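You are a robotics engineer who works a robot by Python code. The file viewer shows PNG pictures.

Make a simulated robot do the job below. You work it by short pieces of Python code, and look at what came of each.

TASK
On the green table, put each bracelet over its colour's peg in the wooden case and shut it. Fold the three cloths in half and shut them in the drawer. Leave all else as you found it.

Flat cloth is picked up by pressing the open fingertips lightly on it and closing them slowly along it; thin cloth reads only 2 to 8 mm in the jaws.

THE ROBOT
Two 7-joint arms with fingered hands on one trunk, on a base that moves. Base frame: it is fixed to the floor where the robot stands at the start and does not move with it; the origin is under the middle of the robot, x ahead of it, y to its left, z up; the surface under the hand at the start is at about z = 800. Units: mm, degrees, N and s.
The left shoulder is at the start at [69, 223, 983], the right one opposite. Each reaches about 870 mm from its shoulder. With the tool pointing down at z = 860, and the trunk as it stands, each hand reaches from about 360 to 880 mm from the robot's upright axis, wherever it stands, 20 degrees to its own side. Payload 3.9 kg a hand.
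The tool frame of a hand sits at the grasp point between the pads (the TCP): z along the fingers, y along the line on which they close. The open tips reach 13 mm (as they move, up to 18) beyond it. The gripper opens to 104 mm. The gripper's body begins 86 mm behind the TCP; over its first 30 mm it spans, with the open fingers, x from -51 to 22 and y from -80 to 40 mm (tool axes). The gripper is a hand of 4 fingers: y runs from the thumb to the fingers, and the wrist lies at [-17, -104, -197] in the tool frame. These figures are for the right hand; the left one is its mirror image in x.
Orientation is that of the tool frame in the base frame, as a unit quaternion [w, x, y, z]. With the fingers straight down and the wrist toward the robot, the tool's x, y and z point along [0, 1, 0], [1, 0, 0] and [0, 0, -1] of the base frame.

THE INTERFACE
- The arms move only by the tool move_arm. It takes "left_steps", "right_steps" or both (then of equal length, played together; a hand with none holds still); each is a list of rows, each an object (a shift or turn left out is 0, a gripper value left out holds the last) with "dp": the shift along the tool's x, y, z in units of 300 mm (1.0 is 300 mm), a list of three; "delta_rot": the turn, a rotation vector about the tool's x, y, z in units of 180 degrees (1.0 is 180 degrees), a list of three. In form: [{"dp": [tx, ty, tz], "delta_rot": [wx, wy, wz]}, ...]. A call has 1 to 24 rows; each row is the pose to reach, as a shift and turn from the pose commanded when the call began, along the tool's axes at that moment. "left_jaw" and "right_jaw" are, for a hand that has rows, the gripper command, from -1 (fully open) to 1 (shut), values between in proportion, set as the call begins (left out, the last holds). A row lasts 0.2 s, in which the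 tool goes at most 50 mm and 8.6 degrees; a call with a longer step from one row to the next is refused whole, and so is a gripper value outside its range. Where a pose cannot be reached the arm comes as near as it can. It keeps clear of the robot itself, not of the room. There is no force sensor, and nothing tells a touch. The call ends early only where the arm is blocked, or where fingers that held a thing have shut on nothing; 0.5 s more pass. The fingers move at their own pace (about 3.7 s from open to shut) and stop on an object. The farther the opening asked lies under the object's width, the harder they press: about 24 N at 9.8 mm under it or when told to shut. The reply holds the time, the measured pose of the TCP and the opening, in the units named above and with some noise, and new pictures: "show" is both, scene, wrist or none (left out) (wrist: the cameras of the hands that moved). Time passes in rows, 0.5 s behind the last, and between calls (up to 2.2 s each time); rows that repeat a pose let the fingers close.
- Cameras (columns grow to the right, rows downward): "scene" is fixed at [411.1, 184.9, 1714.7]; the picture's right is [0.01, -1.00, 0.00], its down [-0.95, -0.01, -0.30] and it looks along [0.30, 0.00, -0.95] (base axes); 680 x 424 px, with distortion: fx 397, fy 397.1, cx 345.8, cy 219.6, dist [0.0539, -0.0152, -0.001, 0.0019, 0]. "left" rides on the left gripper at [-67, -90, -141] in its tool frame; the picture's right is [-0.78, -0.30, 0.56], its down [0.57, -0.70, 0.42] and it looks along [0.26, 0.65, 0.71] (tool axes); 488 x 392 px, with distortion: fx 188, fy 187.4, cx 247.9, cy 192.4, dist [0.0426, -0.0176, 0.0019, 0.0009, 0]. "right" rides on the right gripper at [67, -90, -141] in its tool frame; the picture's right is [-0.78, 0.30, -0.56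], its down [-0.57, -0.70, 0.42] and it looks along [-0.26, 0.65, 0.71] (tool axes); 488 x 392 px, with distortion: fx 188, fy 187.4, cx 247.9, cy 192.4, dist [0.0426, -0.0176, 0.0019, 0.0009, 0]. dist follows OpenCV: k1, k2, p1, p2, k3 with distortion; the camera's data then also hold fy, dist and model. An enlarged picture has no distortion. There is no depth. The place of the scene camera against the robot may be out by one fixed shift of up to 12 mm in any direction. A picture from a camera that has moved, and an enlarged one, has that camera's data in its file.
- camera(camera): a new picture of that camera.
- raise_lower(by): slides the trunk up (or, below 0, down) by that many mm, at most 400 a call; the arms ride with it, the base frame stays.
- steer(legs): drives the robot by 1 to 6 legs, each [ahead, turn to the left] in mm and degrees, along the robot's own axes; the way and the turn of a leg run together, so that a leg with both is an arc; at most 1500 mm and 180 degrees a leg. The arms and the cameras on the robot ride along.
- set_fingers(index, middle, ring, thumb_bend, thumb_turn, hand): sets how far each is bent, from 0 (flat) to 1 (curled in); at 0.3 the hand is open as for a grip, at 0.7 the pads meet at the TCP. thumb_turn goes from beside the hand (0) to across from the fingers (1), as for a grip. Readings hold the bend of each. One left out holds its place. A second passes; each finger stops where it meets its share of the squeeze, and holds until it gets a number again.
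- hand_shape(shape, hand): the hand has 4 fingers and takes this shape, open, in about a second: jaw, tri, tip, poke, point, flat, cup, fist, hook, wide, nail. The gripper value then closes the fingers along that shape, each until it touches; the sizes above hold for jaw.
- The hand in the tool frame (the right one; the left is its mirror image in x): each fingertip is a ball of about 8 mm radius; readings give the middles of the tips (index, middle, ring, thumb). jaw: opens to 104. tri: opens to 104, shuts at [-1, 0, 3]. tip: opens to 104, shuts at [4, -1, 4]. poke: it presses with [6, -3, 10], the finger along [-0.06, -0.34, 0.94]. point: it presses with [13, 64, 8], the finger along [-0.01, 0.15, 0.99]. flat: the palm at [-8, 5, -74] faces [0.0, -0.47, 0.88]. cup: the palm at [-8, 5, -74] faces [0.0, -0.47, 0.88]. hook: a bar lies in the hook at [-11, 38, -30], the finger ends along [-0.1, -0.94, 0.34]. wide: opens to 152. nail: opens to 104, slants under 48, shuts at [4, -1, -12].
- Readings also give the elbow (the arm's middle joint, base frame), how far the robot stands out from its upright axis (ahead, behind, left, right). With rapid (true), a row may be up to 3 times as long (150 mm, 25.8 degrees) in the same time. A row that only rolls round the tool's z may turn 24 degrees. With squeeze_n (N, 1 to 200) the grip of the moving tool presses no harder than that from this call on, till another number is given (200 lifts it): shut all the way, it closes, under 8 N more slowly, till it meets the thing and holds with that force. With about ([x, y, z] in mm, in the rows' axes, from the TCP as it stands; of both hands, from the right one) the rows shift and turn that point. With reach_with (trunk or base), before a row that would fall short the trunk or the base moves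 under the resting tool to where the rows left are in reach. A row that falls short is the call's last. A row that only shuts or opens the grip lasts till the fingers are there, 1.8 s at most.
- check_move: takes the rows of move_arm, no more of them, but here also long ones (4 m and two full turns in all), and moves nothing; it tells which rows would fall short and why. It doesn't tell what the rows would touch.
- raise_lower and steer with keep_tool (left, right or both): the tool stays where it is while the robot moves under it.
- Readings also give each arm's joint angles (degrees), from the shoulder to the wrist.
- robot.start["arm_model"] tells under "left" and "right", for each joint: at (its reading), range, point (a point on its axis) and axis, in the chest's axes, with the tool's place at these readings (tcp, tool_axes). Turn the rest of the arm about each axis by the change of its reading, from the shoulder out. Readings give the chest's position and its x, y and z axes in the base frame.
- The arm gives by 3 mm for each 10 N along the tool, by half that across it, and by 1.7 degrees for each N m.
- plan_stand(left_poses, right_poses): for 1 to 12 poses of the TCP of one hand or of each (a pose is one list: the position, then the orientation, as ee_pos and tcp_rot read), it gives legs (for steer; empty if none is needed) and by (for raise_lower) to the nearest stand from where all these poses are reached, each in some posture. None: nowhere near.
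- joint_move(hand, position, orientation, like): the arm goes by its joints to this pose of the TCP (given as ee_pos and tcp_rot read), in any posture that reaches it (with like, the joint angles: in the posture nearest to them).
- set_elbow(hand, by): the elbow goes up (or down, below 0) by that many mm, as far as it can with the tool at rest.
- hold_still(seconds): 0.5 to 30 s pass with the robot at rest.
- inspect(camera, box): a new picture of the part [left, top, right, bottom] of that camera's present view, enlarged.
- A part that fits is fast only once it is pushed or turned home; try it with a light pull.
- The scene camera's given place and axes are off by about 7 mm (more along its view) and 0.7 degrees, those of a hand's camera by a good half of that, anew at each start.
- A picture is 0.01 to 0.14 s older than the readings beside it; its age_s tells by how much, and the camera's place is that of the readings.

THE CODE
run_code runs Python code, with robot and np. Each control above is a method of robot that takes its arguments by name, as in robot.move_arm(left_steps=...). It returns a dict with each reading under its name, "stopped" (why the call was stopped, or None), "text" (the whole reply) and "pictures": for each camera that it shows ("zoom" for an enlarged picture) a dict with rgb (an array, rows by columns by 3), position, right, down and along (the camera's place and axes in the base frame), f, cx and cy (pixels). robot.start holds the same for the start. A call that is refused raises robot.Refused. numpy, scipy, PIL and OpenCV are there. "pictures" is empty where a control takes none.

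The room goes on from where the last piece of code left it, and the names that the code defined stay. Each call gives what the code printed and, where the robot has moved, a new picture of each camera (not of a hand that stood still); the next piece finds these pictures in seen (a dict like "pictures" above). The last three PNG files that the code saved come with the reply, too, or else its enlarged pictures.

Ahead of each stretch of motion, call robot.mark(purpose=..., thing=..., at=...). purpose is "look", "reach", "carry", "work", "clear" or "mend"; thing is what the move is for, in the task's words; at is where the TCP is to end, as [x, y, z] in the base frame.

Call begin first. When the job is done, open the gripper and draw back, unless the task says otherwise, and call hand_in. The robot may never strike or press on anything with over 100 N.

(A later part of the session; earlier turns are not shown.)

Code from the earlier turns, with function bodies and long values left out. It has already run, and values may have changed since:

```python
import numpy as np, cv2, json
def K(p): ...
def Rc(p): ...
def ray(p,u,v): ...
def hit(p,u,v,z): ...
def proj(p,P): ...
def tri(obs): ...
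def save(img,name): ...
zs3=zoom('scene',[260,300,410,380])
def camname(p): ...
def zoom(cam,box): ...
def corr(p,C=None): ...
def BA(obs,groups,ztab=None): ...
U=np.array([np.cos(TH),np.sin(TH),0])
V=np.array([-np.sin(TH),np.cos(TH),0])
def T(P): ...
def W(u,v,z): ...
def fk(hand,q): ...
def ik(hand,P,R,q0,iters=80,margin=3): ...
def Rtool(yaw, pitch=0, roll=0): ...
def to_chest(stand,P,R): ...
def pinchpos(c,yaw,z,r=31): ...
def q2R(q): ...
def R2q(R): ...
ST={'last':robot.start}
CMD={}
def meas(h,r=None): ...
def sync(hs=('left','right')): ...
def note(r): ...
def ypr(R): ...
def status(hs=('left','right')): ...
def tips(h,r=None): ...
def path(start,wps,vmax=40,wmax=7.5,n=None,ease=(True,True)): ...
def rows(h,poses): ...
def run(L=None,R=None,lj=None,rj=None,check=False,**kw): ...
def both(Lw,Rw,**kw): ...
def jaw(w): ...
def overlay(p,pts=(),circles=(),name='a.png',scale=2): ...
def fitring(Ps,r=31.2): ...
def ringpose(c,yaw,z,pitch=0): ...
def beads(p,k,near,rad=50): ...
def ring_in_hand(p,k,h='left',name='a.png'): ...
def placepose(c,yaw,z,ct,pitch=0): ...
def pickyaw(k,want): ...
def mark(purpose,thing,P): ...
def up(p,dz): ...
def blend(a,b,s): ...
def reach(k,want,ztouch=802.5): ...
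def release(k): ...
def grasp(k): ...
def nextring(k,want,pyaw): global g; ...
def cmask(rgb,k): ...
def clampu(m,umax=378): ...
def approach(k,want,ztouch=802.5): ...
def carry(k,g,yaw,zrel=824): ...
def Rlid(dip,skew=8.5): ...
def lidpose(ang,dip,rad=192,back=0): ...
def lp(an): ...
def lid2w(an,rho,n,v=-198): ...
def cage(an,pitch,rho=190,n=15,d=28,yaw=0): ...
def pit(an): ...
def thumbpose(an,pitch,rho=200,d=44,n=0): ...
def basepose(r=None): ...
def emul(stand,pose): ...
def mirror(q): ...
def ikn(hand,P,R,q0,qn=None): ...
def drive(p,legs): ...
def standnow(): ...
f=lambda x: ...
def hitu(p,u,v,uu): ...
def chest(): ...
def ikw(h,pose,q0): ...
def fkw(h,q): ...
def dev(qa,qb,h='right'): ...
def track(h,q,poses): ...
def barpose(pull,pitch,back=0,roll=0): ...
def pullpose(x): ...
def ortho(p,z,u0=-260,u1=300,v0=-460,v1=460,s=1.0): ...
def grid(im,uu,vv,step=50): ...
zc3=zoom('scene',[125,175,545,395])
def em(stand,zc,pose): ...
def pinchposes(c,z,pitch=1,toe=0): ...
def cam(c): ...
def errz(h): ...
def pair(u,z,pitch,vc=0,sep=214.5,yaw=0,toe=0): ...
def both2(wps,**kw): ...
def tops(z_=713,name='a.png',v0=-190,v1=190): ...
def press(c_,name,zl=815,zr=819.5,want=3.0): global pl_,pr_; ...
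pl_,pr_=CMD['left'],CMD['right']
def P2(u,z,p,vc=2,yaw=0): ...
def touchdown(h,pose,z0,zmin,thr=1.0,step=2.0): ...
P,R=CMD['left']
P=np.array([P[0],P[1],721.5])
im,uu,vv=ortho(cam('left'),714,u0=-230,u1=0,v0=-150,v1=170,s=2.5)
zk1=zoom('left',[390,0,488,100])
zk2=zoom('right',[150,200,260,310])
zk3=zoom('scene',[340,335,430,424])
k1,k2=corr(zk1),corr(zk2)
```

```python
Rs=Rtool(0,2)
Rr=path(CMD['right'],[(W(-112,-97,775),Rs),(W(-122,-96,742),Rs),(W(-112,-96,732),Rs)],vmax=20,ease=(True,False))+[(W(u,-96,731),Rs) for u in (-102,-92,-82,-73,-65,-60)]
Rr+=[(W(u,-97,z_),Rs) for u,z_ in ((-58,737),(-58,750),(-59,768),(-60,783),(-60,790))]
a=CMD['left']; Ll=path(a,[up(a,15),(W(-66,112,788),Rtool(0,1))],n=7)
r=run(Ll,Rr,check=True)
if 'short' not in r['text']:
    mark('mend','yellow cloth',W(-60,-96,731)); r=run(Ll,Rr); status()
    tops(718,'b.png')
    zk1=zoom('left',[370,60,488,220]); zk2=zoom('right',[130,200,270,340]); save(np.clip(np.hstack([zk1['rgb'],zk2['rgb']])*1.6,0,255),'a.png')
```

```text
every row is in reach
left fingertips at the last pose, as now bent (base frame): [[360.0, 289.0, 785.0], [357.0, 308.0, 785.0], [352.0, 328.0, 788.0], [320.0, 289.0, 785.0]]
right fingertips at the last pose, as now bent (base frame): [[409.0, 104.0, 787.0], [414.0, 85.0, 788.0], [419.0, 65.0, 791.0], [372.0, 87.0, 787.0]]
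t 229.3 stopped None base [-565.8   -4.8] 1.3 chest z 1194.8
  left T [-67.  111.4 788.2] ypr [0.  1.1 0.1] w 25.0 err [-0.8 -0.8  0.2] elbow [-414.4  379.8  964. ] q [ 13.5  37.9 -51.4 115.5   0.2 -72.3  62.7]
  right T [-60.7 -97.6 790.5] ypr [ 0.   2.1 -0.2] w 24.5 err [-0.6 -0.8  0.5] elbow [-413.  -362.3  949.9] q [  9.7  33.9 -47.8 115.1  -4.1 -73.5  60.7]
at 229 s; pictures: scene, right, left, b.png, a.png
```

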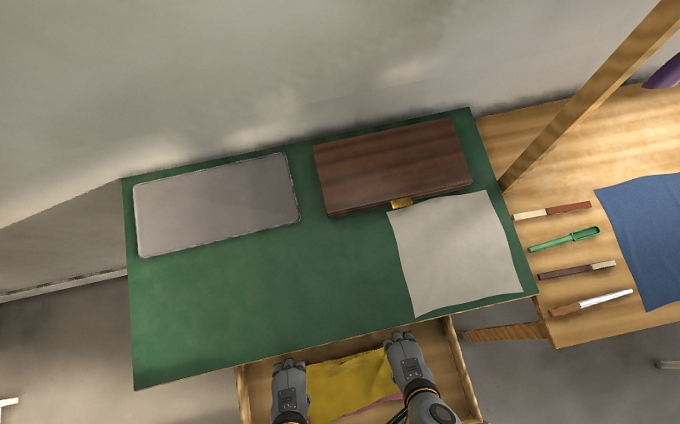

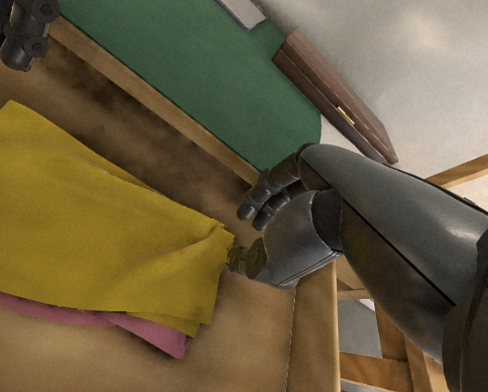

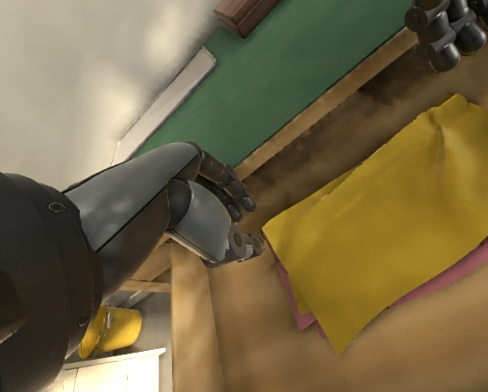

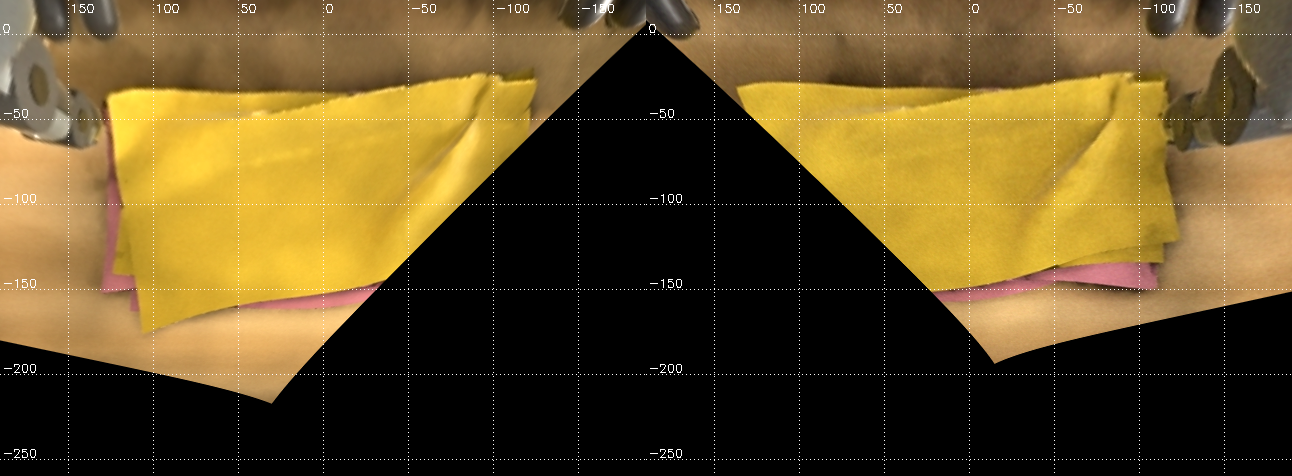

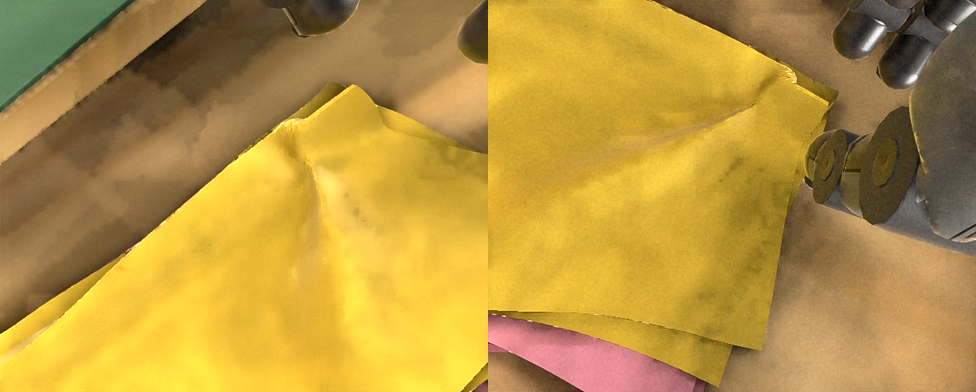

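```python
WHT=dict(L=(137,-186),R=(138,-397))
s0=standnow(); LEG=[88,-15.5]; s1=drive(s0,[LEG]); print(s0,s1)
hv=pinchposes(WHT,862,pitch=0.6); eh=[emul(s1,p) for p in hv]; print([T(p[0]) for p in eh],[ypr(p[1]) for p in eh])
Ll,Rr=both([up(CMD['left'],48),eh[0]],[up(CMD['right'],48),eh[1]],vmax=36)
ex=[[emul(s1,p) for p in pinchposes(WHT,z_,pitch=0.6)] for z_ in (810,965)]
r=run(Ll+[e[0] for e in ex],Rr+[e[1] for e in ex],check=True)
if 'short' not in r['text']:
    mark('reach','white cloth',hv[1][0])
    r=run(Ll,Rr,lj=jaw(46),rj=jaw(46),squeeze_n=24)
    r=note(robot.steer(legs=[LEG])); sync(); status()
    pL,pR=cam('left'),cam('right'); ims=[]
    for p,z_ in ((pL,804),(zc3,802.5),(pR,807)):
        im,uu,vv=ortho(p,z_,u0=-20,u1=300,v0=-460,v1=-110,s=1.25); ims.append(grid(im,uu,vv))
    save(np.hstack(ims),'a.png')
```

```text
[-565.8   -4.8    1.3] [-478.7  -14.7  -14.2]
[array([ 73.2,  -5.4, 862. ]), array([ 130.6, -208.4,  862. ])] [array([15.8,  0.6,  0. ]), array([15.8,  0.6,  0. ])]
every row is in reach
left fingertips at the last pose, as now bent (base frame): [[523.0, 211.0, 962.0], [513.0, 229.0, 962.0], [504.0, 247.0, 965.0], [483.0, 200.0, 962.0]]
right fingertips at the last pose, as now bent (base frame): [[615.0, 42.0, 962.0], [626.0, 25.0, 963.0], [635.0, 8.0, 966.0], [585.0, 15.0, 963.0]]
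t 233.9 stopped None base [-477.   -10.1] -13.8 chest z 1194.6
  left T [ 136.9 -182.9  861.9] ypr [ 0.5  0.7 -0. ] w 45.7 err [0. 0. 0.] elbow [-127.6  139.7 1007. ] q [ 45.4  12.3 -52.8  80.7   7.2 -85.9  74.5]
  right T [ 139.1 -393.5  861.8] ypr [ 0.3  0.5 -0.1] w 43.9 err [0. 0. 0.] elbow [-316.4 -441.8 1029.3] q [ 34.9  40.7 -33.8  87.   39.2 -60.3  21.7]
at 234 s; pictures: scene, right, left, a.png
```

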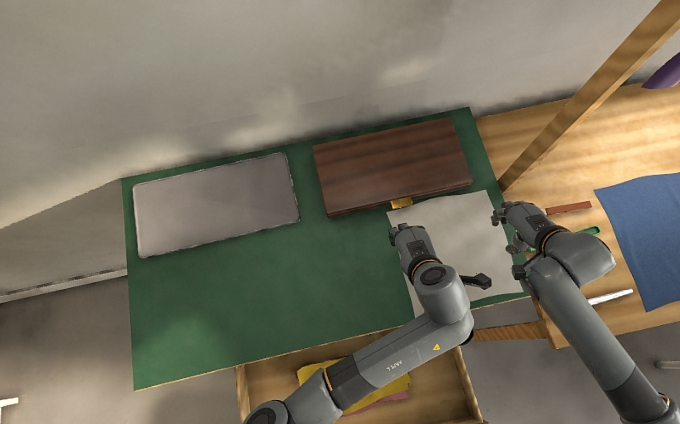

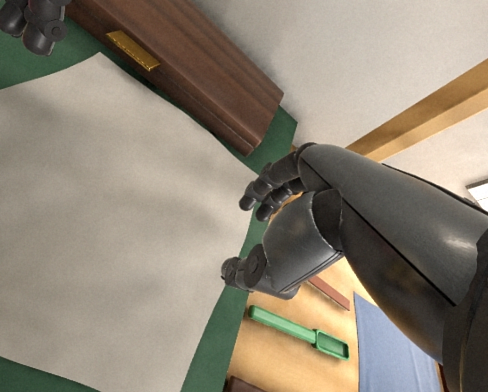

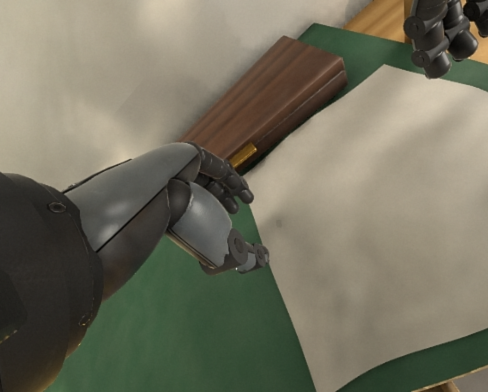

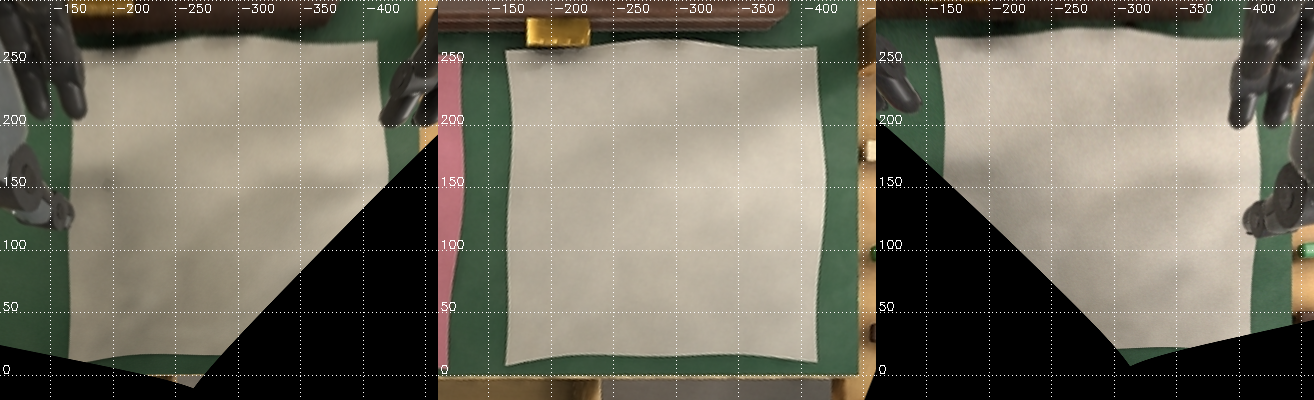

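```python
WHT=dict(L=(136,-187),R=(142,-393))
press(WHT,'white cloth',zl=815,zr=818.5)
for h in ('left','right'): print(ST['last'][h+'_fingertips'],T(tips(h)))
z=zoom('left',[190,140,330,290]); a_=z['rgb']; z=zoom('right',[160,140,320,290]); save(np.hstack([a_,z['rgb']]),'b.png')
```

```text
{'left': (np.float64(814.4), np.float64(1.4)), 'right': (np.float64(821.1), np.float64(4.6))}
{'left': (np.float64(814.1), np.float64(2.7)), 'right': (np.float64(821.4), np.float64(3.3))}
t 235.8 stopped None base [-477.1  -10.1] -13.9 chest z 1194.5
  left T [ 134.9 -186.1  814.1] ypr [1.5 0.6 0. ] w 46.1 err [-1.3  0.6  2.7] elbow [-129.4  138.2 1005. ] q [ 45.7  12.1 -58.6  74.5   8.  -80.   80.1]
  right T [ 141.6 -392.7  821.4] ypr [ 1.5  0.9 -0.3] w 45.2 err [-0.4  0.2  3.3] elbow [-315.2 -431.8 1018. ] q [ 34.2  38.2 -35.8  81.4  38.2 -54.5  19.1]
[[-10.0, 30.1, 4.7], [10.8, 31.0, 4.2], [31.7, 30.7, 0.8], [-0.1, -32.0, 3.6]] [[ 165.3 -195.3  809.7]
 [ 165.6 -174.5  810.2]
 [ 164.7 -153.6  813.6]
 [ 102.9 -187.   810.2]]
[[8.7, 31.0, 4.0], [-11.0, 30.0, 4.4], [-32.0, 31.3, 0.6], [-0.3, -32.0, 3.1]] [[ 172.4 -383.3  817.9]
 [ 172.  -403.   817.5]
 [ 173.7 -423.9  821.5]
 [ 109.7 -393.9  817.8]]
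at 236 s; pictures: scene, right, left, b.png
```

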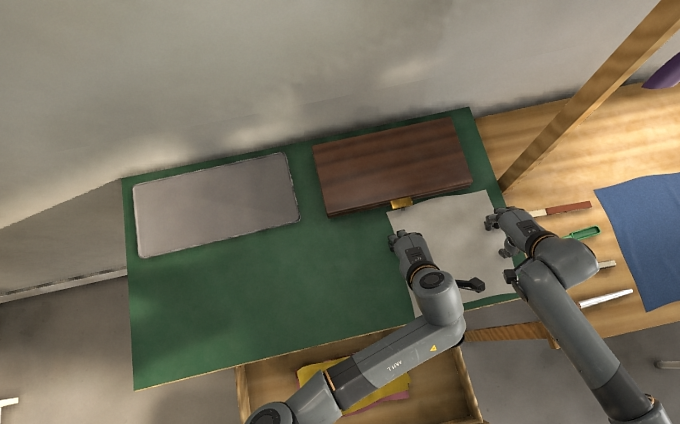

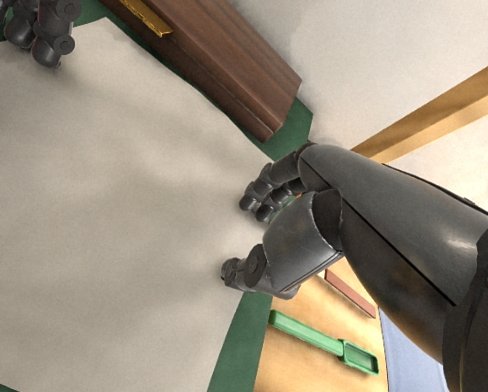

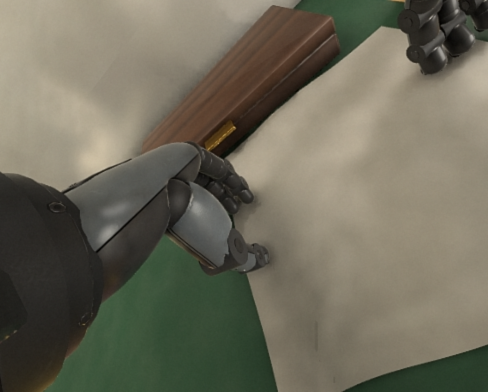

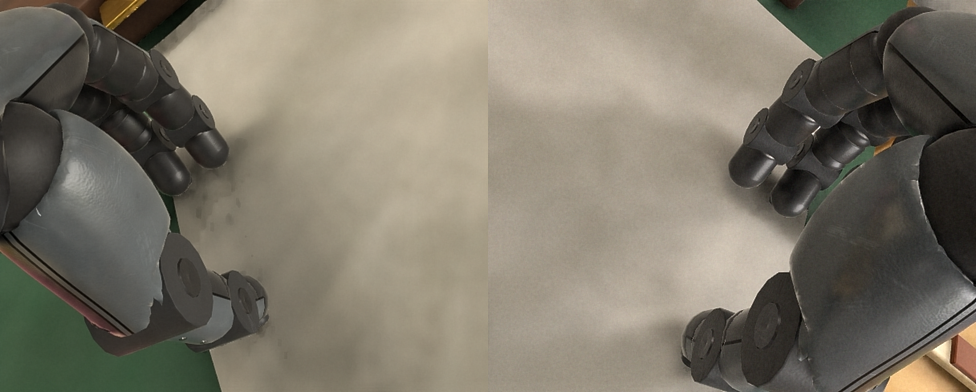

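```python
mark('work','white cloth',up(pr_,153)[0])
r=run([pl_]*10,[pr_]*10,lj=1,rj=1,squeeze_n=24); status()
for h in ('left','right'): print(r[h+'_fingertips'])
def wview(name):
    ims=[]
    for p,z_ in ((cam('left'),803),(zoom('scene',[370,175,545,330]),802.5),(cam('right'),809)):
        im,uu,vv=ortho(p,z_,u0=-20,u1=300,v0=-460,v1=-110,s=1.25); ims.append(grid(im,uu,vv))
    save(np.hstack(ims),name)
wview('a.png')
zs=(3,7,13,21,30,39,45,48)
r=run([up(pl_,d) for d in zs],[up(pr_,d) for d in zs]); status()
for h in ('left','right'): print(r[h+'_fingertips'])
wview('b.png')
```

```text
t 240.4 stopped None base [-477.1  -10.1] -13.9 chest z 1194.4
  left T [ 134.6 -186.7  813. ] ypr [1.5 0.6 0. ] w 0.0 err [-1.4  0.   1.6] elbow [-129.4  138.2 1005. ] q [ 45.6  12.1 -58.7  74.5   7.9 -80.   80.2]
  right T [ 141.2 -392.7  819.9] ypr [ 1.5  0.7 -0.2] w 9.0 err [-0.8  0.1  1.8] elbow [-314.8 -430.8 1017.8] q [ 34.2  38.1 -35.9  81.3  38.4 -54.6  19. ]
[[-6.9, -1.3, 2.8], [10.8, -3.7, 2.4], [28.6, 1.3, 1.1], [-0.1, -16.4, 1.9]]
[[8.1, 14.8, 1.9], [-10.9, 11.5, 3.1], [-29.9, 12.3, -0.4], [0.3, 2.7, -2.6]]
t 242.4 stopped None base [-477.1  -10.1] -13.9 chest z 1194.4
  left T [ 135.7 -186.5  860.2] ypr [1.5 0.7 0.1] w 0.0 err [-0.4  0.4  0.8] elbow [-121.7  139.4 1012.9] q [ 47.3  13.  -55.3  79.9   9.3 -86.   77.4]
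  right T [ 140.8 -392.7  866.6] ypr [ 1.6  0.5 -0.2] w 8.3 err [-1.2  0.1  0.5] elbow [-313.3 -441.6 1030. ] q [ 35.7  40.6 -33.5  86.5  40.5 -60.6  19.8]
[[-6.9, -1.3, 2.8], [10.8, -3.7, 2.4], [28.6, 1.3, 1.1], [-0.1, -16.4, 1.9]]
[[7.9, 15.6, 3.2], [-10.3, 11.1, 2.8], [-29.9, 9.5, 0.2], [0.9, 4.2, -0.5]]
at 243 s; pictures: scene, right, left, a.png, b.png
```

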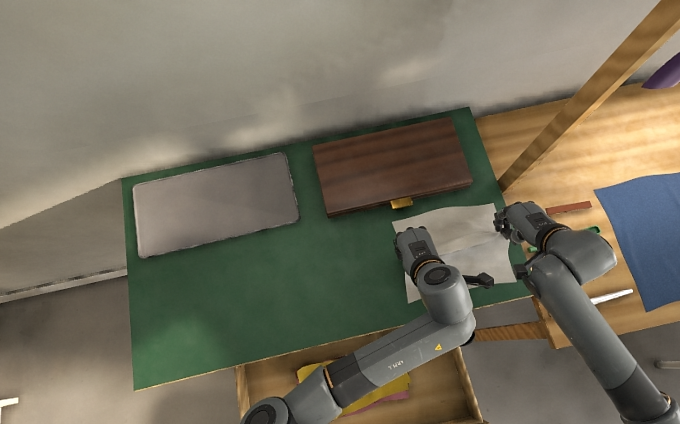

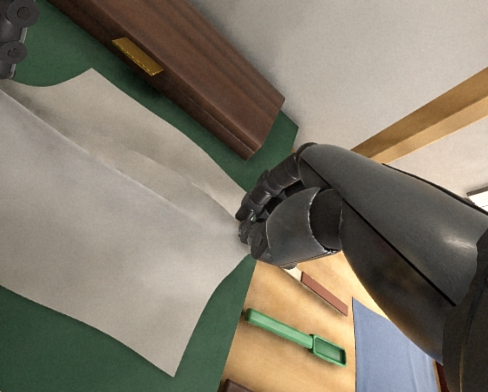

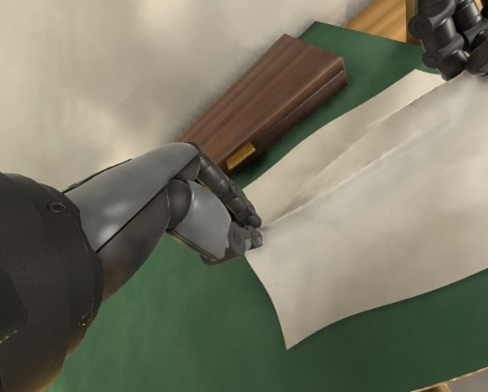

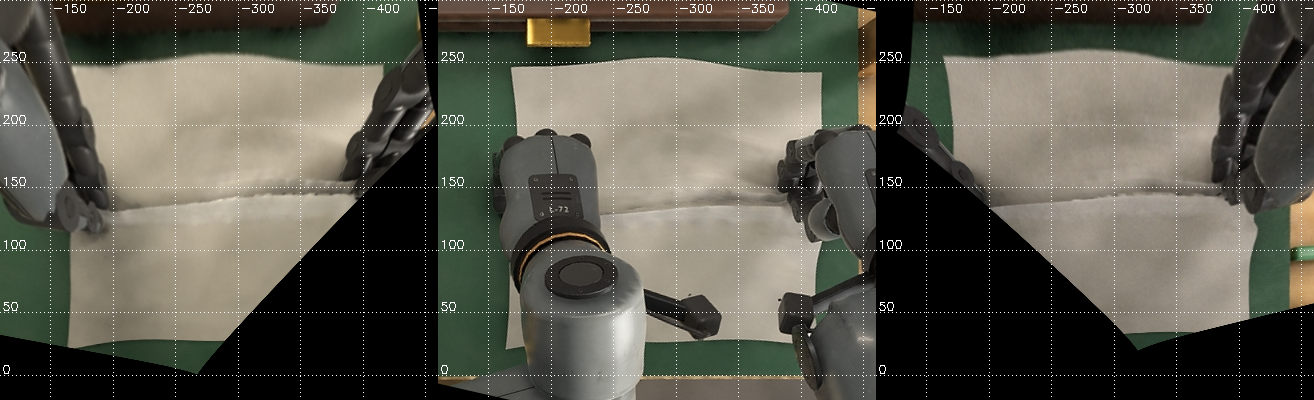

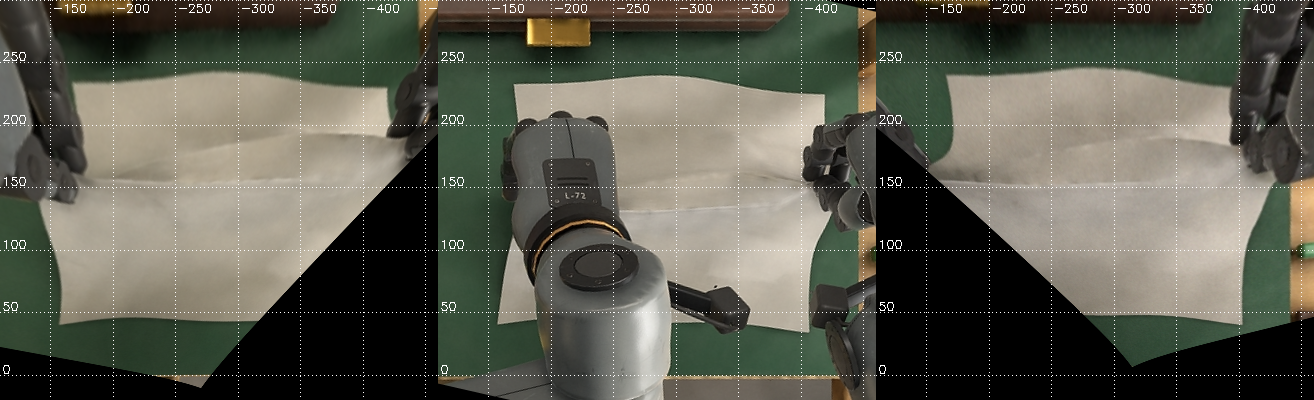

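```python
pl_,pr_=CMD['left'],CMD['right']; SEP=float(np.linalg.norm((pl_[0]-pr_[0])[:2])); print(SEP)
zs=(7,20,37,55,73,90,102,108)
r=run([up(pl_,d) for d in zs],[up(pr_,d) for d in zs]); status()
pL,pR=cam('left'),cam('right'); save(np.hstack([pL['rgb'],pR['rgb']]),'a.png')
```

```text
206.08736011701444
t 246.8 stopped None base [-477.1  -10.1] -13.9 chest z 1194.9
  left T [ 135.  -186.6  968.3] ypr [1.4 0.7 0.1] w 0.0 err [-1.1  0.1  0.9] elbow [ -99.3  130.  1046.1] q [ 54.1  13.8 -48.4  87.5  14.2 -98.3  72.8]
  right T [ 141.1 -392.1  975.2] ypr [ 1.7  0.5 -0.2] w 8.3 err [-1.   0.7  1.1] elbow [-297.2 -456.6 1066.1] q [ 42.2  44.5 -28.4  93.2  46.5 -72.9  20.7]
at 247 s; pictures: scene, right, left, a.png
```

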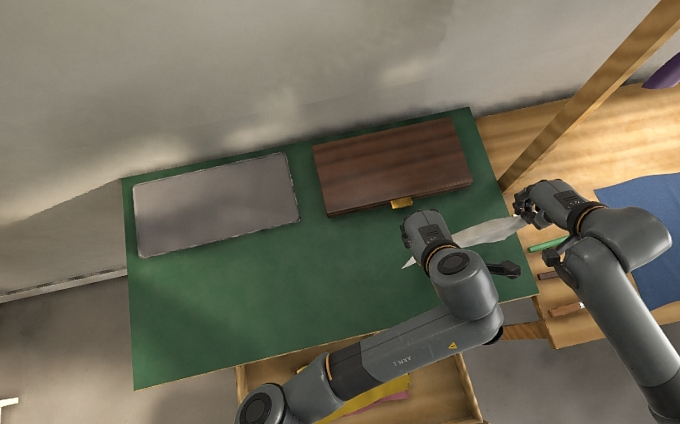

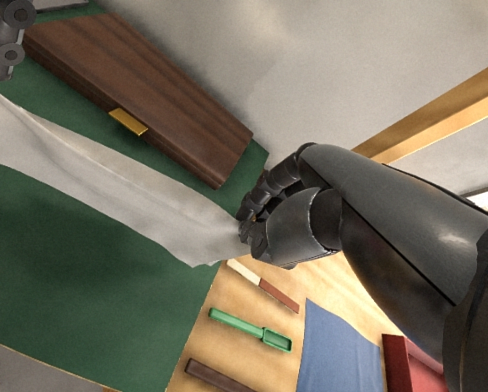

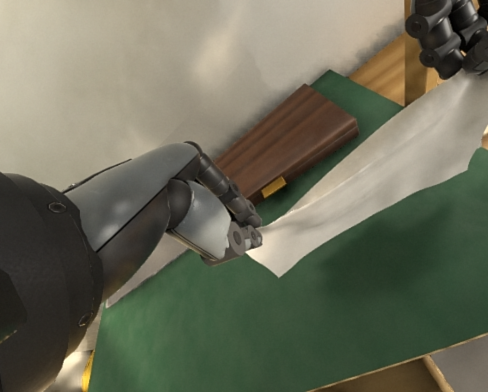

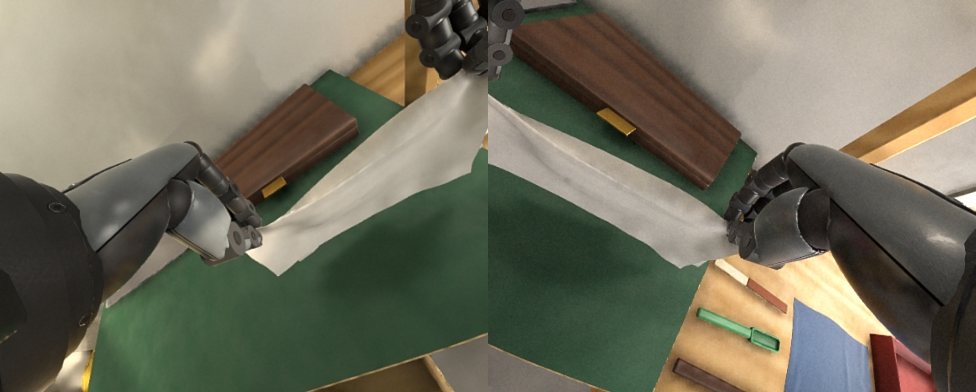

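```python
mark('carry','white cloth',W(-75,-103,745))
r=note(robot.steer(legs=[[-LEG[0]+1,-LEG[1]-1]])); sync(); status()
def P3(u,z,p,vc=2,yaw=0):
    l,r_=pair(u,z,p,vc=vc,sep=SEP,yaw=yaw); return (l[0]+U*4,l[1]),(r_[0]-U*7,r_[1])
Ll,Rr=both2([P3(-45,957,-4,vc=-35,yaw=5),P3(-148,917,-8),P3(-196,870,-10)],vmax=30)
lay=[P3(-184,850,-9),P3(-152,818,-7),P3(-115,782,-4),P3(-85,757,-1)]
r=run(Ll+[w[0] for w in lay],Rr+[w[1] for w in lay],check=True)
if 'short' not in r['text']:
    r=run(Ll,Rr); status()
    pL,pR=cam('left'),cam('right'); save(np.hstack([pL['rgb'],pR['rgb']]),'a.png')
    Ll,Rr=both2(lay,vmax=19); r=run(Ll,Rr); status()
    tops(720,'b.png')
```

```text
t 248.8 stopped None base [-556.    -3.4] 0.4 chest z 1195.0
  left T [ 74.5 -20.9 967.5] ypr [16.1  0.5  0. ] w 0.0 err [0. 0. 0.] elbow [-232.   227.1 1045.8] q [ 54.2  13.5 -48.3  87.1  14.3 -98.4  73. ]
  right T [ 130.3 -218.4  974.1] ypr [16.   0.5 -0.2] w 7.0 err [0. 0. 0.] elbow [-279.7 -388.6 1065. ] q [ 42.1  44.5 -28.4  93.2  46.5 -72.9  20.6]
every row is in reach
left fingertips at the last pose, as now bent (base frame): [[327.0, 276.0, 752.0], [322.0, 294.0, 753.0], [321.0, 312.0, 754.0], [312.0, 280.0, 753.0]]
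right fingertips at the last pose, as now bent (base frame): [[374.0, 91.0, 757.0], [375.0, 72.0, 757.0], [378.0, 53.0, 760.0], [365.0, 82.0, 761.0]]
t 252.1 stopped None base [-555.9   -3.4] 0.5 chest z 1194.4
  left T [-193.4  105.5  867.6] ypr [ 0.2 -9.8 -0.2] w 0.0 err [-1.5  0.2  0.1] elbow [-442.7  399.6  969. ] q [  6.4  42.4 -49.9 143.1   7.3 -97.5  63.8]
  right T [-203.3  -99.8  873.4] ypr [ -0.  -10.1  -0. ] w 6.8 err [-0.6  1.1  0.9] elbow [-459.2 -375.4  947.9] q [   1.9   36.1  -48.6  143.8    1.7 -101.3   59. ]
t 254.7 stopped None base [-555.9   -3.4] 0.5 chest z 1194.8
  left T [-81.4 105.4 754.9] ypr [ 0.3 -1.   0.1] w 0.0 err [-0.5  0.3  0.4] elbow [-418.2  376.7  960.1] q [ 11.3  37.5 -53.5 112.9  -1.7 -70.3  65.1]
  right T [ -92.6 -100.2  760.2] ypr [ 0.  -1.1 -0. ] w 6.8 err [-0.8  0.7  0.7] elbow [-437.1 -364.   945. ] q [  6.1  33.6 -49.6 114.9  -4.8 -72.3  60.6]
at 255 s; pictures: scene, right, left, a.png, b.png
```

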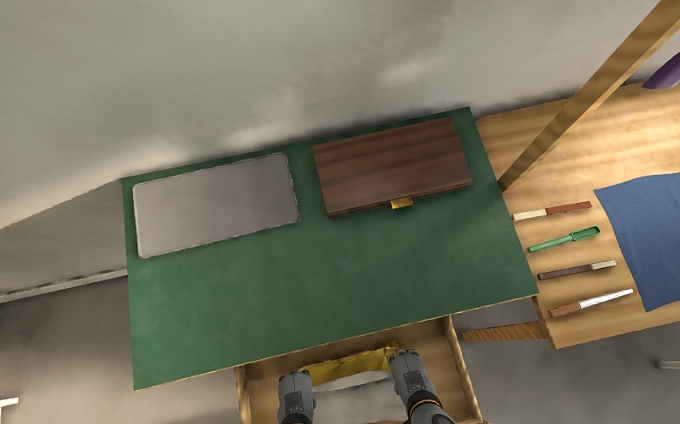

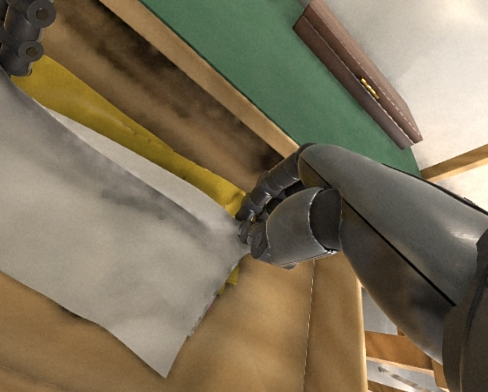

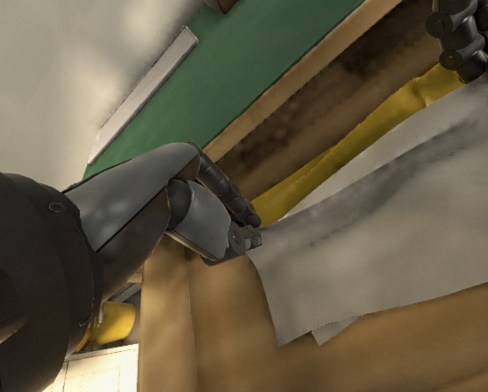

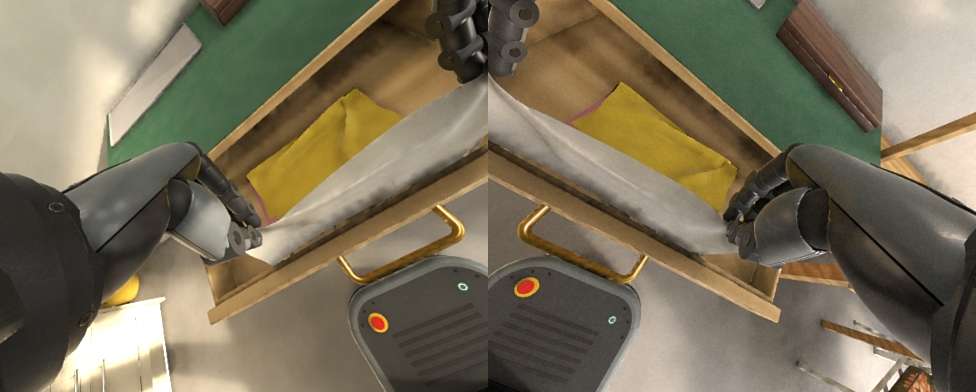

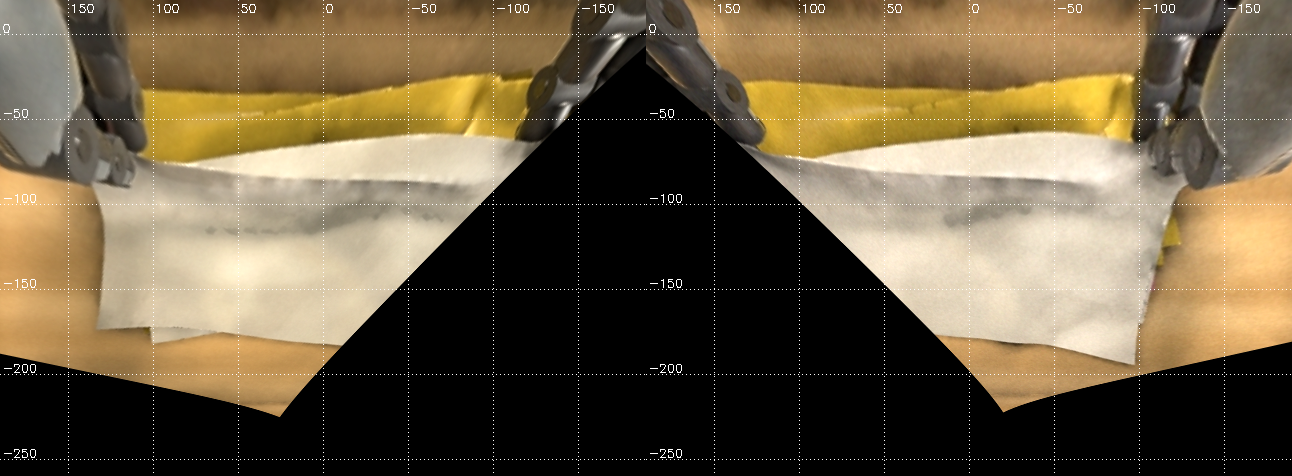

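```python
l,r_=P3(-64,745,2); r_=(r_[0]+U*4,r_[1]); e_=(l,r_)
Ll,Rr=both2([e_],vmax=8); r=run(Ll,Rr); status()
tops(720,'b.png')
```

```text
t 258.5 stopped None base [-555.9   -3.4] 0.5 chest z 1194.8
  left T [-60.5 105.6 743.6] ypr [ 0.   1.8 -0.3] w 0.0 err [-0.6  0.4  1.1] elbow [-413.5  371.4  957.9] q [ 12.2  36.2 -53.6 108.1  -4.3 -65.3  66. ]
  right T [ -67.1 -100.3  748.3] ypr [ 0.   1.8 -0.2] w 6.8 err [-0.2  0.7  0.8] elbow [-428.2 -356.7  943.1] q [  7.8  32.2 -49.7 109.3  -7.5 -67.5  61.7]
at 259 s; pictures: scene, right, left, b.png
```

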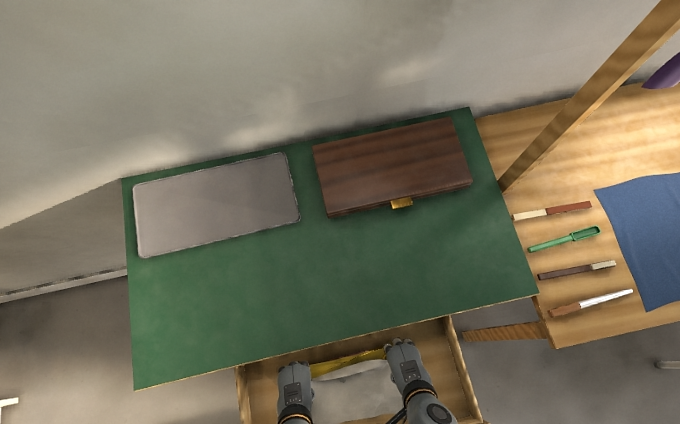

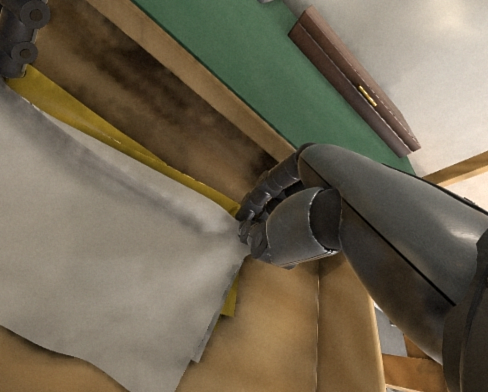

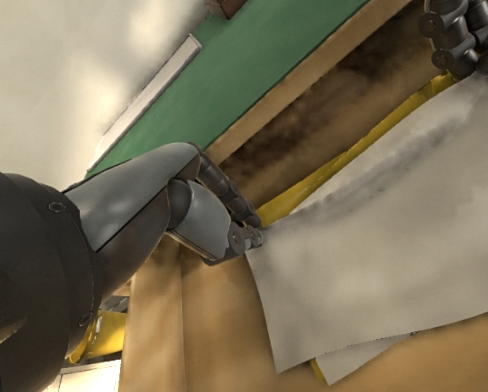

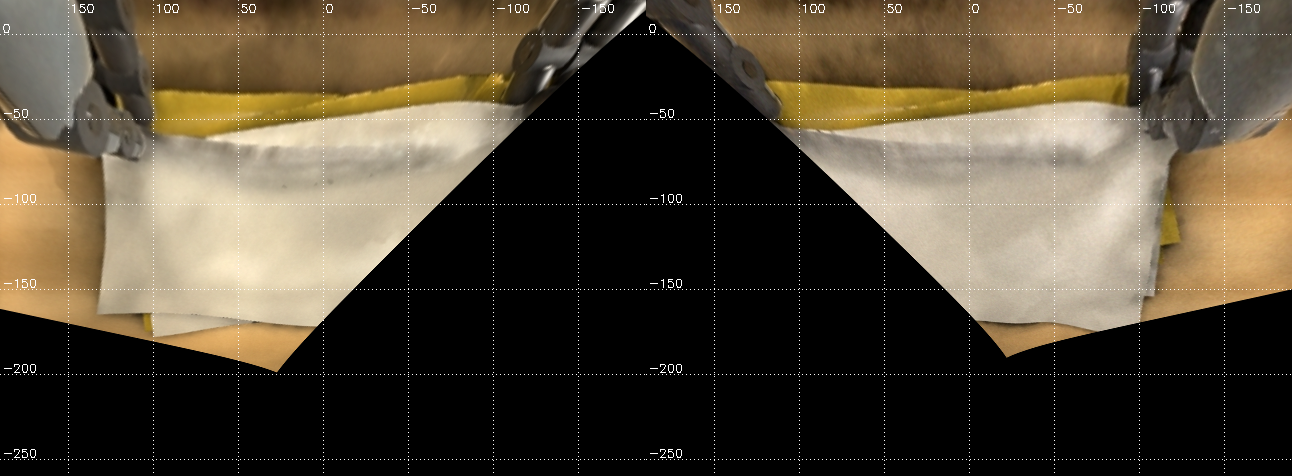

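```python
mark('clear','white cloth',up(e_[1],60)[0])
e_=((e_[0][0]-U*1,e_[0][1]),e_[1])
r=run([e_[0]]*5+[up(e_[0],d) for d in (3,9,19,33,48,58,62)],[e_[1]]*5+[up(e_[1],d) for d in (3,9,19,33,48,58,62)],lj=jaw(26),rj=jaw(30)); status()
tops(720,'b.png')
zk1=zoom('left',[240,90,488,392]); zk2=zoom('right',[0,90,260,392]); save(np.clip(np.hstack([zk1['rgb'],zk2['rgb']])*1.3,0,255),'a.png')
```

```text
t 261.6 stopped None base [-555.9   -3.4] 0.5 chest z 1194.8
  left T [-61.9 105.6 804.9] ypr [-0.2  1.9 -0.2] w 27.4 err [-1.   0.3  0.4] elbow [-403.8  381.5  966.8] q [ 13.9  38.5 -50.6 117.6   0.6 -74.   63.2]
  right T [ -67.5 -100.3  810. ] ypr [ 0.   1.9 -0.2] w 30.8 err [-0.6  0.6  0.5] elbow [-417.3 -363.2  950.2] q [  9.7  33.7 -47.  118.6  -3.  -76.6  58.7]
at 262 s; pictures: scene, right, left, b.png, a.png
```

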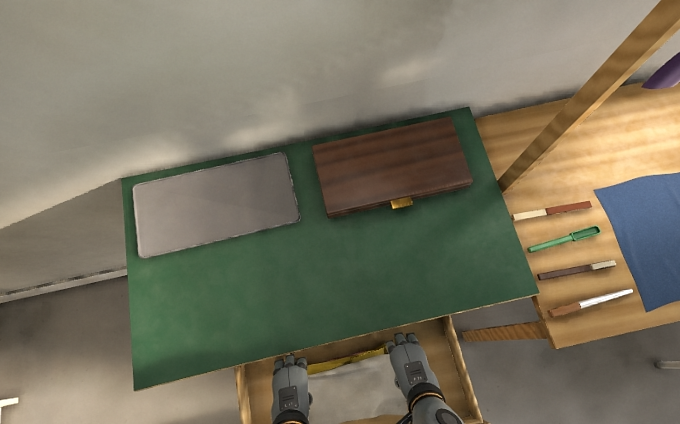

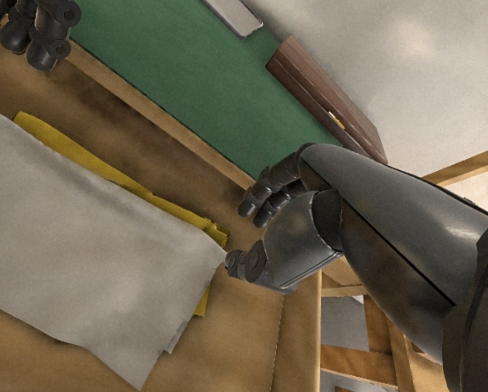

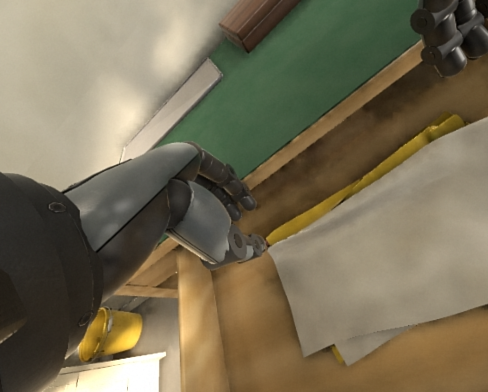

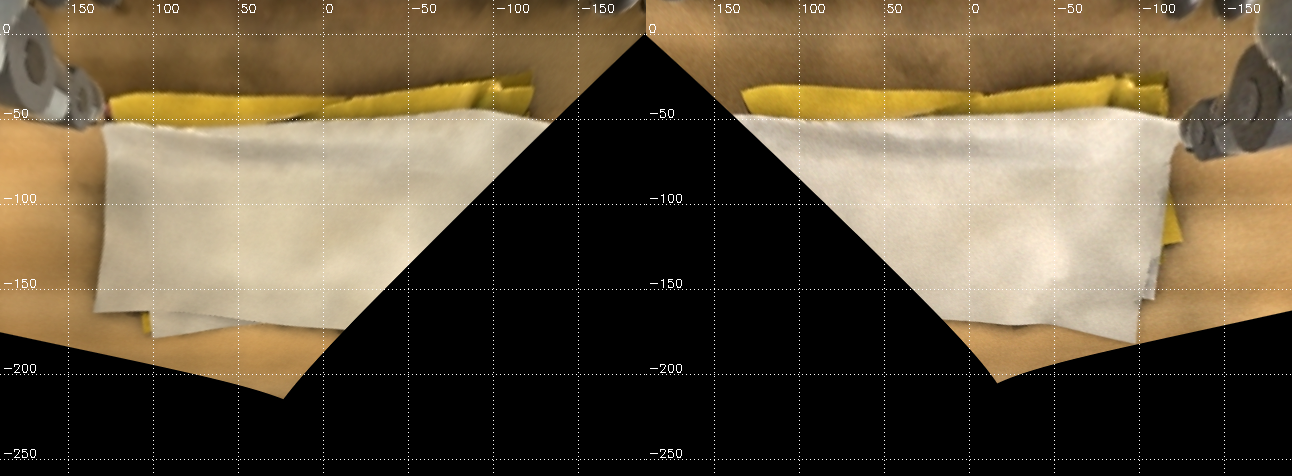

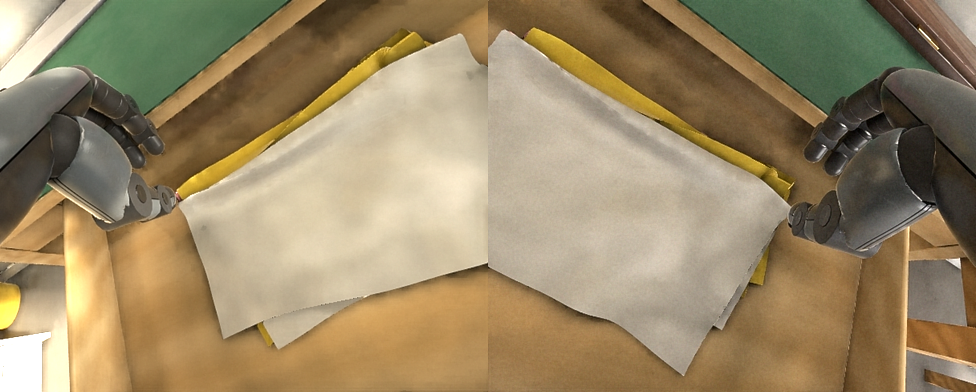

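```python
k1,k2=corr(zk1),corr(zk2)
for n,o in dict(wR=[(k1,461,34),(k2,788-488,212)],yR=[(k1,413,32),(k2,794-488,182)],yL=[(k1,177,192),(k2,529-488,28)],wL=[(k1,180,204),(k2,503-488,29)]).items():
    X,e=tri(o); print(n,T(X),e)
Rp=Rtool(0,48)
a=CMD['right']
Rr=path(a,[(W(-130,-100,832),Rtool(0,14)),(W(-250,-100,825),Rtool(0,38)),(W(-296,-100,785),Rp),(W(-290,-100,733),Rp)],vmax=36)
push=[(W(u,-100,729),Rp) for u in (-281,-273,-263,-249,-231,-210,-187,-163,-139,-116,-95,-77,-62,-50,-42,-37)]
Ll=path(CMD['left'],[up(CMD['left'],30),(W(-120,190,890),Rtool(-5,5))],n=len(Rr))
print(len(Rr)); r=run(Ll+[Ll[-1]]*4,Rr+push[::5],check=True)
for P,R in Rr: print(T(P),'finger',T(P+R@[0,23,4]),'thumb',T(P+R@[0,-23,3]),'thumb base',T(P+R@[0,-69,-50]))
```

```text
wR [ -70.7 -110.9  751.6] [0.8, 0.8]
yR [ -40.7 -109.   740.8] [2.4, 2.4]
yL [-48.7 119.  738.7] [2.2, 2.2]
wL [-64.1 117.6 746.9] [3.0, 3.0]
10
every row is in reach
left fingertips at the last pose, as now bent (base frame): [[292.0, 352.0, 888.0], [289.0, 372.0, 888.0], [286.0, 391.0, 892.0], [248.0, 355.0, 887.0]]
right fingertips at the last pose, as now bent (base frame): [[431.0, 107.0, 744.0], [436.0, 87.0, 744.0], [437.0, 67.0, 747.0], [402.0, 91.0, 710.0]]
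[ -84.5 -100.7  818.5] finger [ -61.2 -100.7  816.6] thumb [-107.1 -100.7  813.4] thumb base [-157.8 -100.7  861.9]
[-116.9 -100.1  830.6] finger [ -93.5 -100.1  831.3] thumb [-138.8 -100.1  823.1] thumb base [-194.4 -100.1  865.9]
[-150.6  -99.9  831.8] finger [-127.5  -99.9  835.1] thumb [-171.5  -99.9  821.8] thumb base [-231.7  -99.9  858. ]
[-186.4  -99.8  830.6] finger [-163.9  -99.8  836.7] thumb [-206.   -99.8  818.1] thumb base [-270.1  -99.8  846.6]
[-221.6  -99.9  828.2] finger [-200.   -99.9  837. ] thumb [-239.4  -99.9  813.4] thumb base [-306.6  -99.9  833.8]
[-253.  -100.   824.4] finger [-232.6 -100.   835.7] thumb [-269.1 -100.   807.7] thumb base [-338.1 -100.   820.4]
[-285.7 -100.   804.4] finger [-266.8 -100.   818.1] thumb [-299.6 -100.   785.8] thumb base [-369.7 -100.   789.9]
[-295.9 -100.   775.6] finger [-277.6 -100.   790. ] thumb [-309.1 -100.   756.5] thumb base [-379.3 -100.   757.8]
[-293.6 -100.   748.3] finger [-275.2 -100.   762.8] thumb [-306.8 -100.   729.2] thumb base [-376.9 -100.   730.5]
[-290. -100.  733.] finger [-271.6 -100.   747.4] thumb [-303.2 -100.   713.9] thumb base [-373.3 -100.   715.2]
at 262 s; pictures: scene
```

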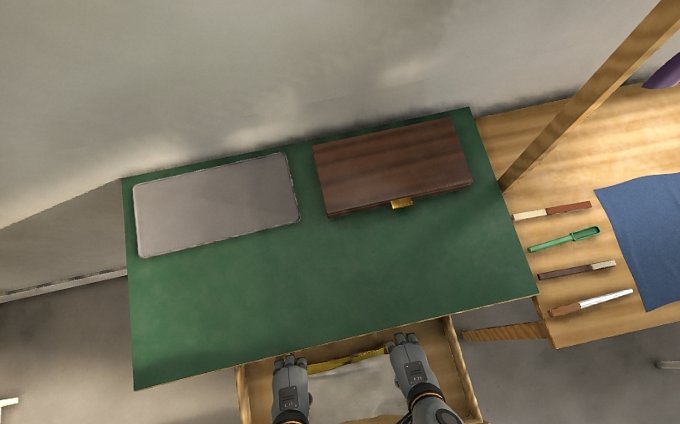

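```python
mark('reach','drawer',Rr[-1][0]); r=run(Ll,Rr); status()
mark('work','drawer',W(-26,-100,729))
r=run(None,push); status(['right']); print(T(tips('right')))
z=zoom('scene',[200,280,520,410]); save(z['rgb'],'a.png')
```

```text
t 264.1 stopped None base [-555.9   -3.4] 0.5 chest z 1194.6
  left T [-121.   190.6  890.3] ypr [-5.   5.   0.1] w 27.4 err [-1.1  0.4  0.3] elbow [-484.8  461.7 1029.9] q [ -3.4  58.7 -32.6 142.3   9.8 -70.4  56.3]
  right T [-290.8  -99.3  733.4] ypr [-0.1 48.1 -0.1] w 30.8 err [-0.9  0.5  0.4] elbow [-580.3 -392.6  975. ] q [ -20.1   41.9  -69.5   97.4 -102.8  -73.8  128.7]
t 267.8 stopped None base [-555.9   -3.4] 0.5 chest z 1194.6
  right T [-38.  -99.1 730. ] ypr [ 0.  48.2  0.1] w 31.3 err [-1.1  0.6  1. ] elbow [-450.3 -350.4  936. ] q [  4.1  31.1 -56.4  80.6 -86.6 -52.7 126.9]
[[ -19.6  -90.2  744. ]
 [ -19.6 -110.2  744.2]
 [ -22.5 -130.1  746.6]
 [ -52.   -99.2  709.9]]
at 268 s; pictures: scene, right, left, a.png
```

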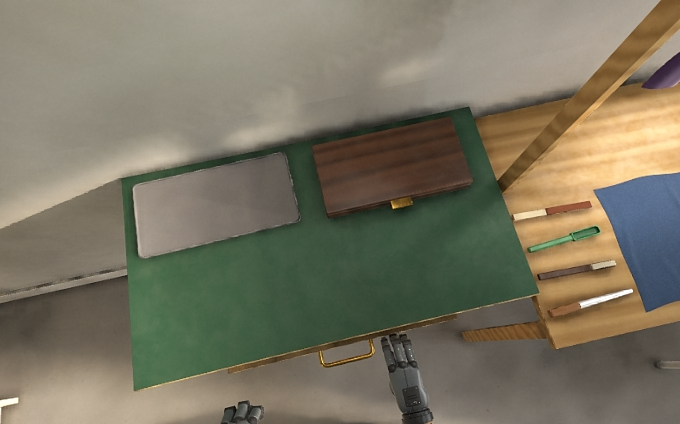

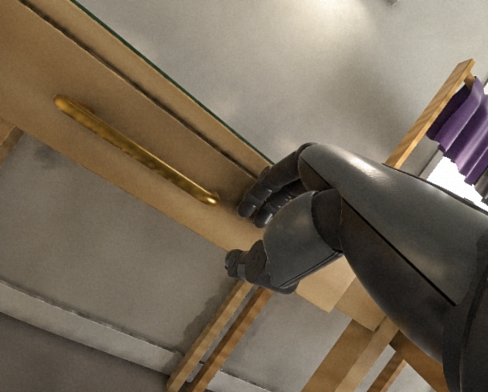

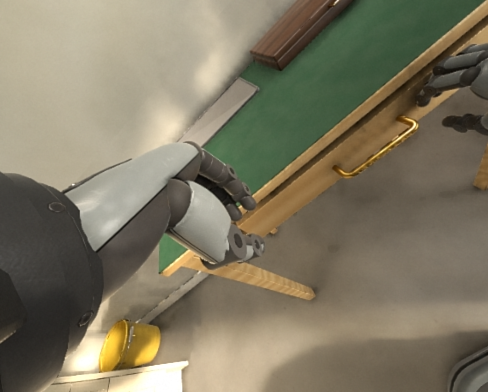

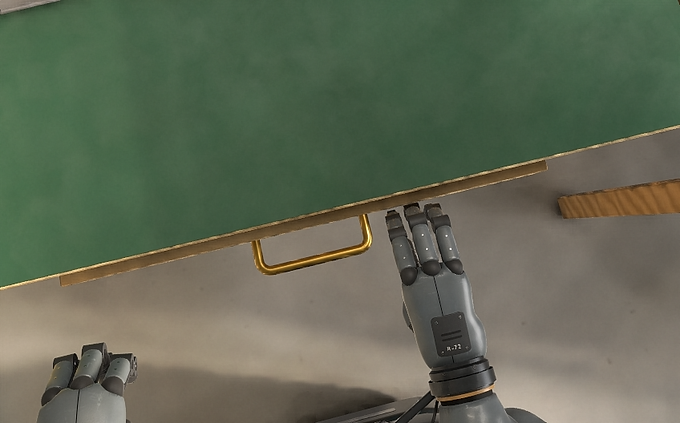

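```python
u=-37
r=run(None,[(W(x,-100,729),Rp) for x in (-33,-29,-26,-24)]); u=-24
for i in range(3):
    e=(meas('right')[0]-CMD['right'][0])@U; print(u,round(e,1))
    if e<-2.8: break
    u+=3; r=run(None,[(W(u,-100,729),Rp)])
z=zoom('scene',[260,300,410,380]); save(np.vstack([zs3['rgb'][100:340],z['rgb'][100:340]]),'a.png'); status(['right'])
```

```text
-24 -0.8
-21 -2.9
t 269.6 stopped None base [-556.    -3.4] 0.5 chest z 1194.7
  right T [-23.9 -99.3 731.3] ypr [-0.1 48.5  0. ] w 30.4 err [-2.9  0.1  2.3] elbow [-440.2 -346.6  935.9] q [  5.9  30.2 -55.9  78.5 -86.4 -51.8 127.5]
at 270 s; pictures: scene, right, a.png
```

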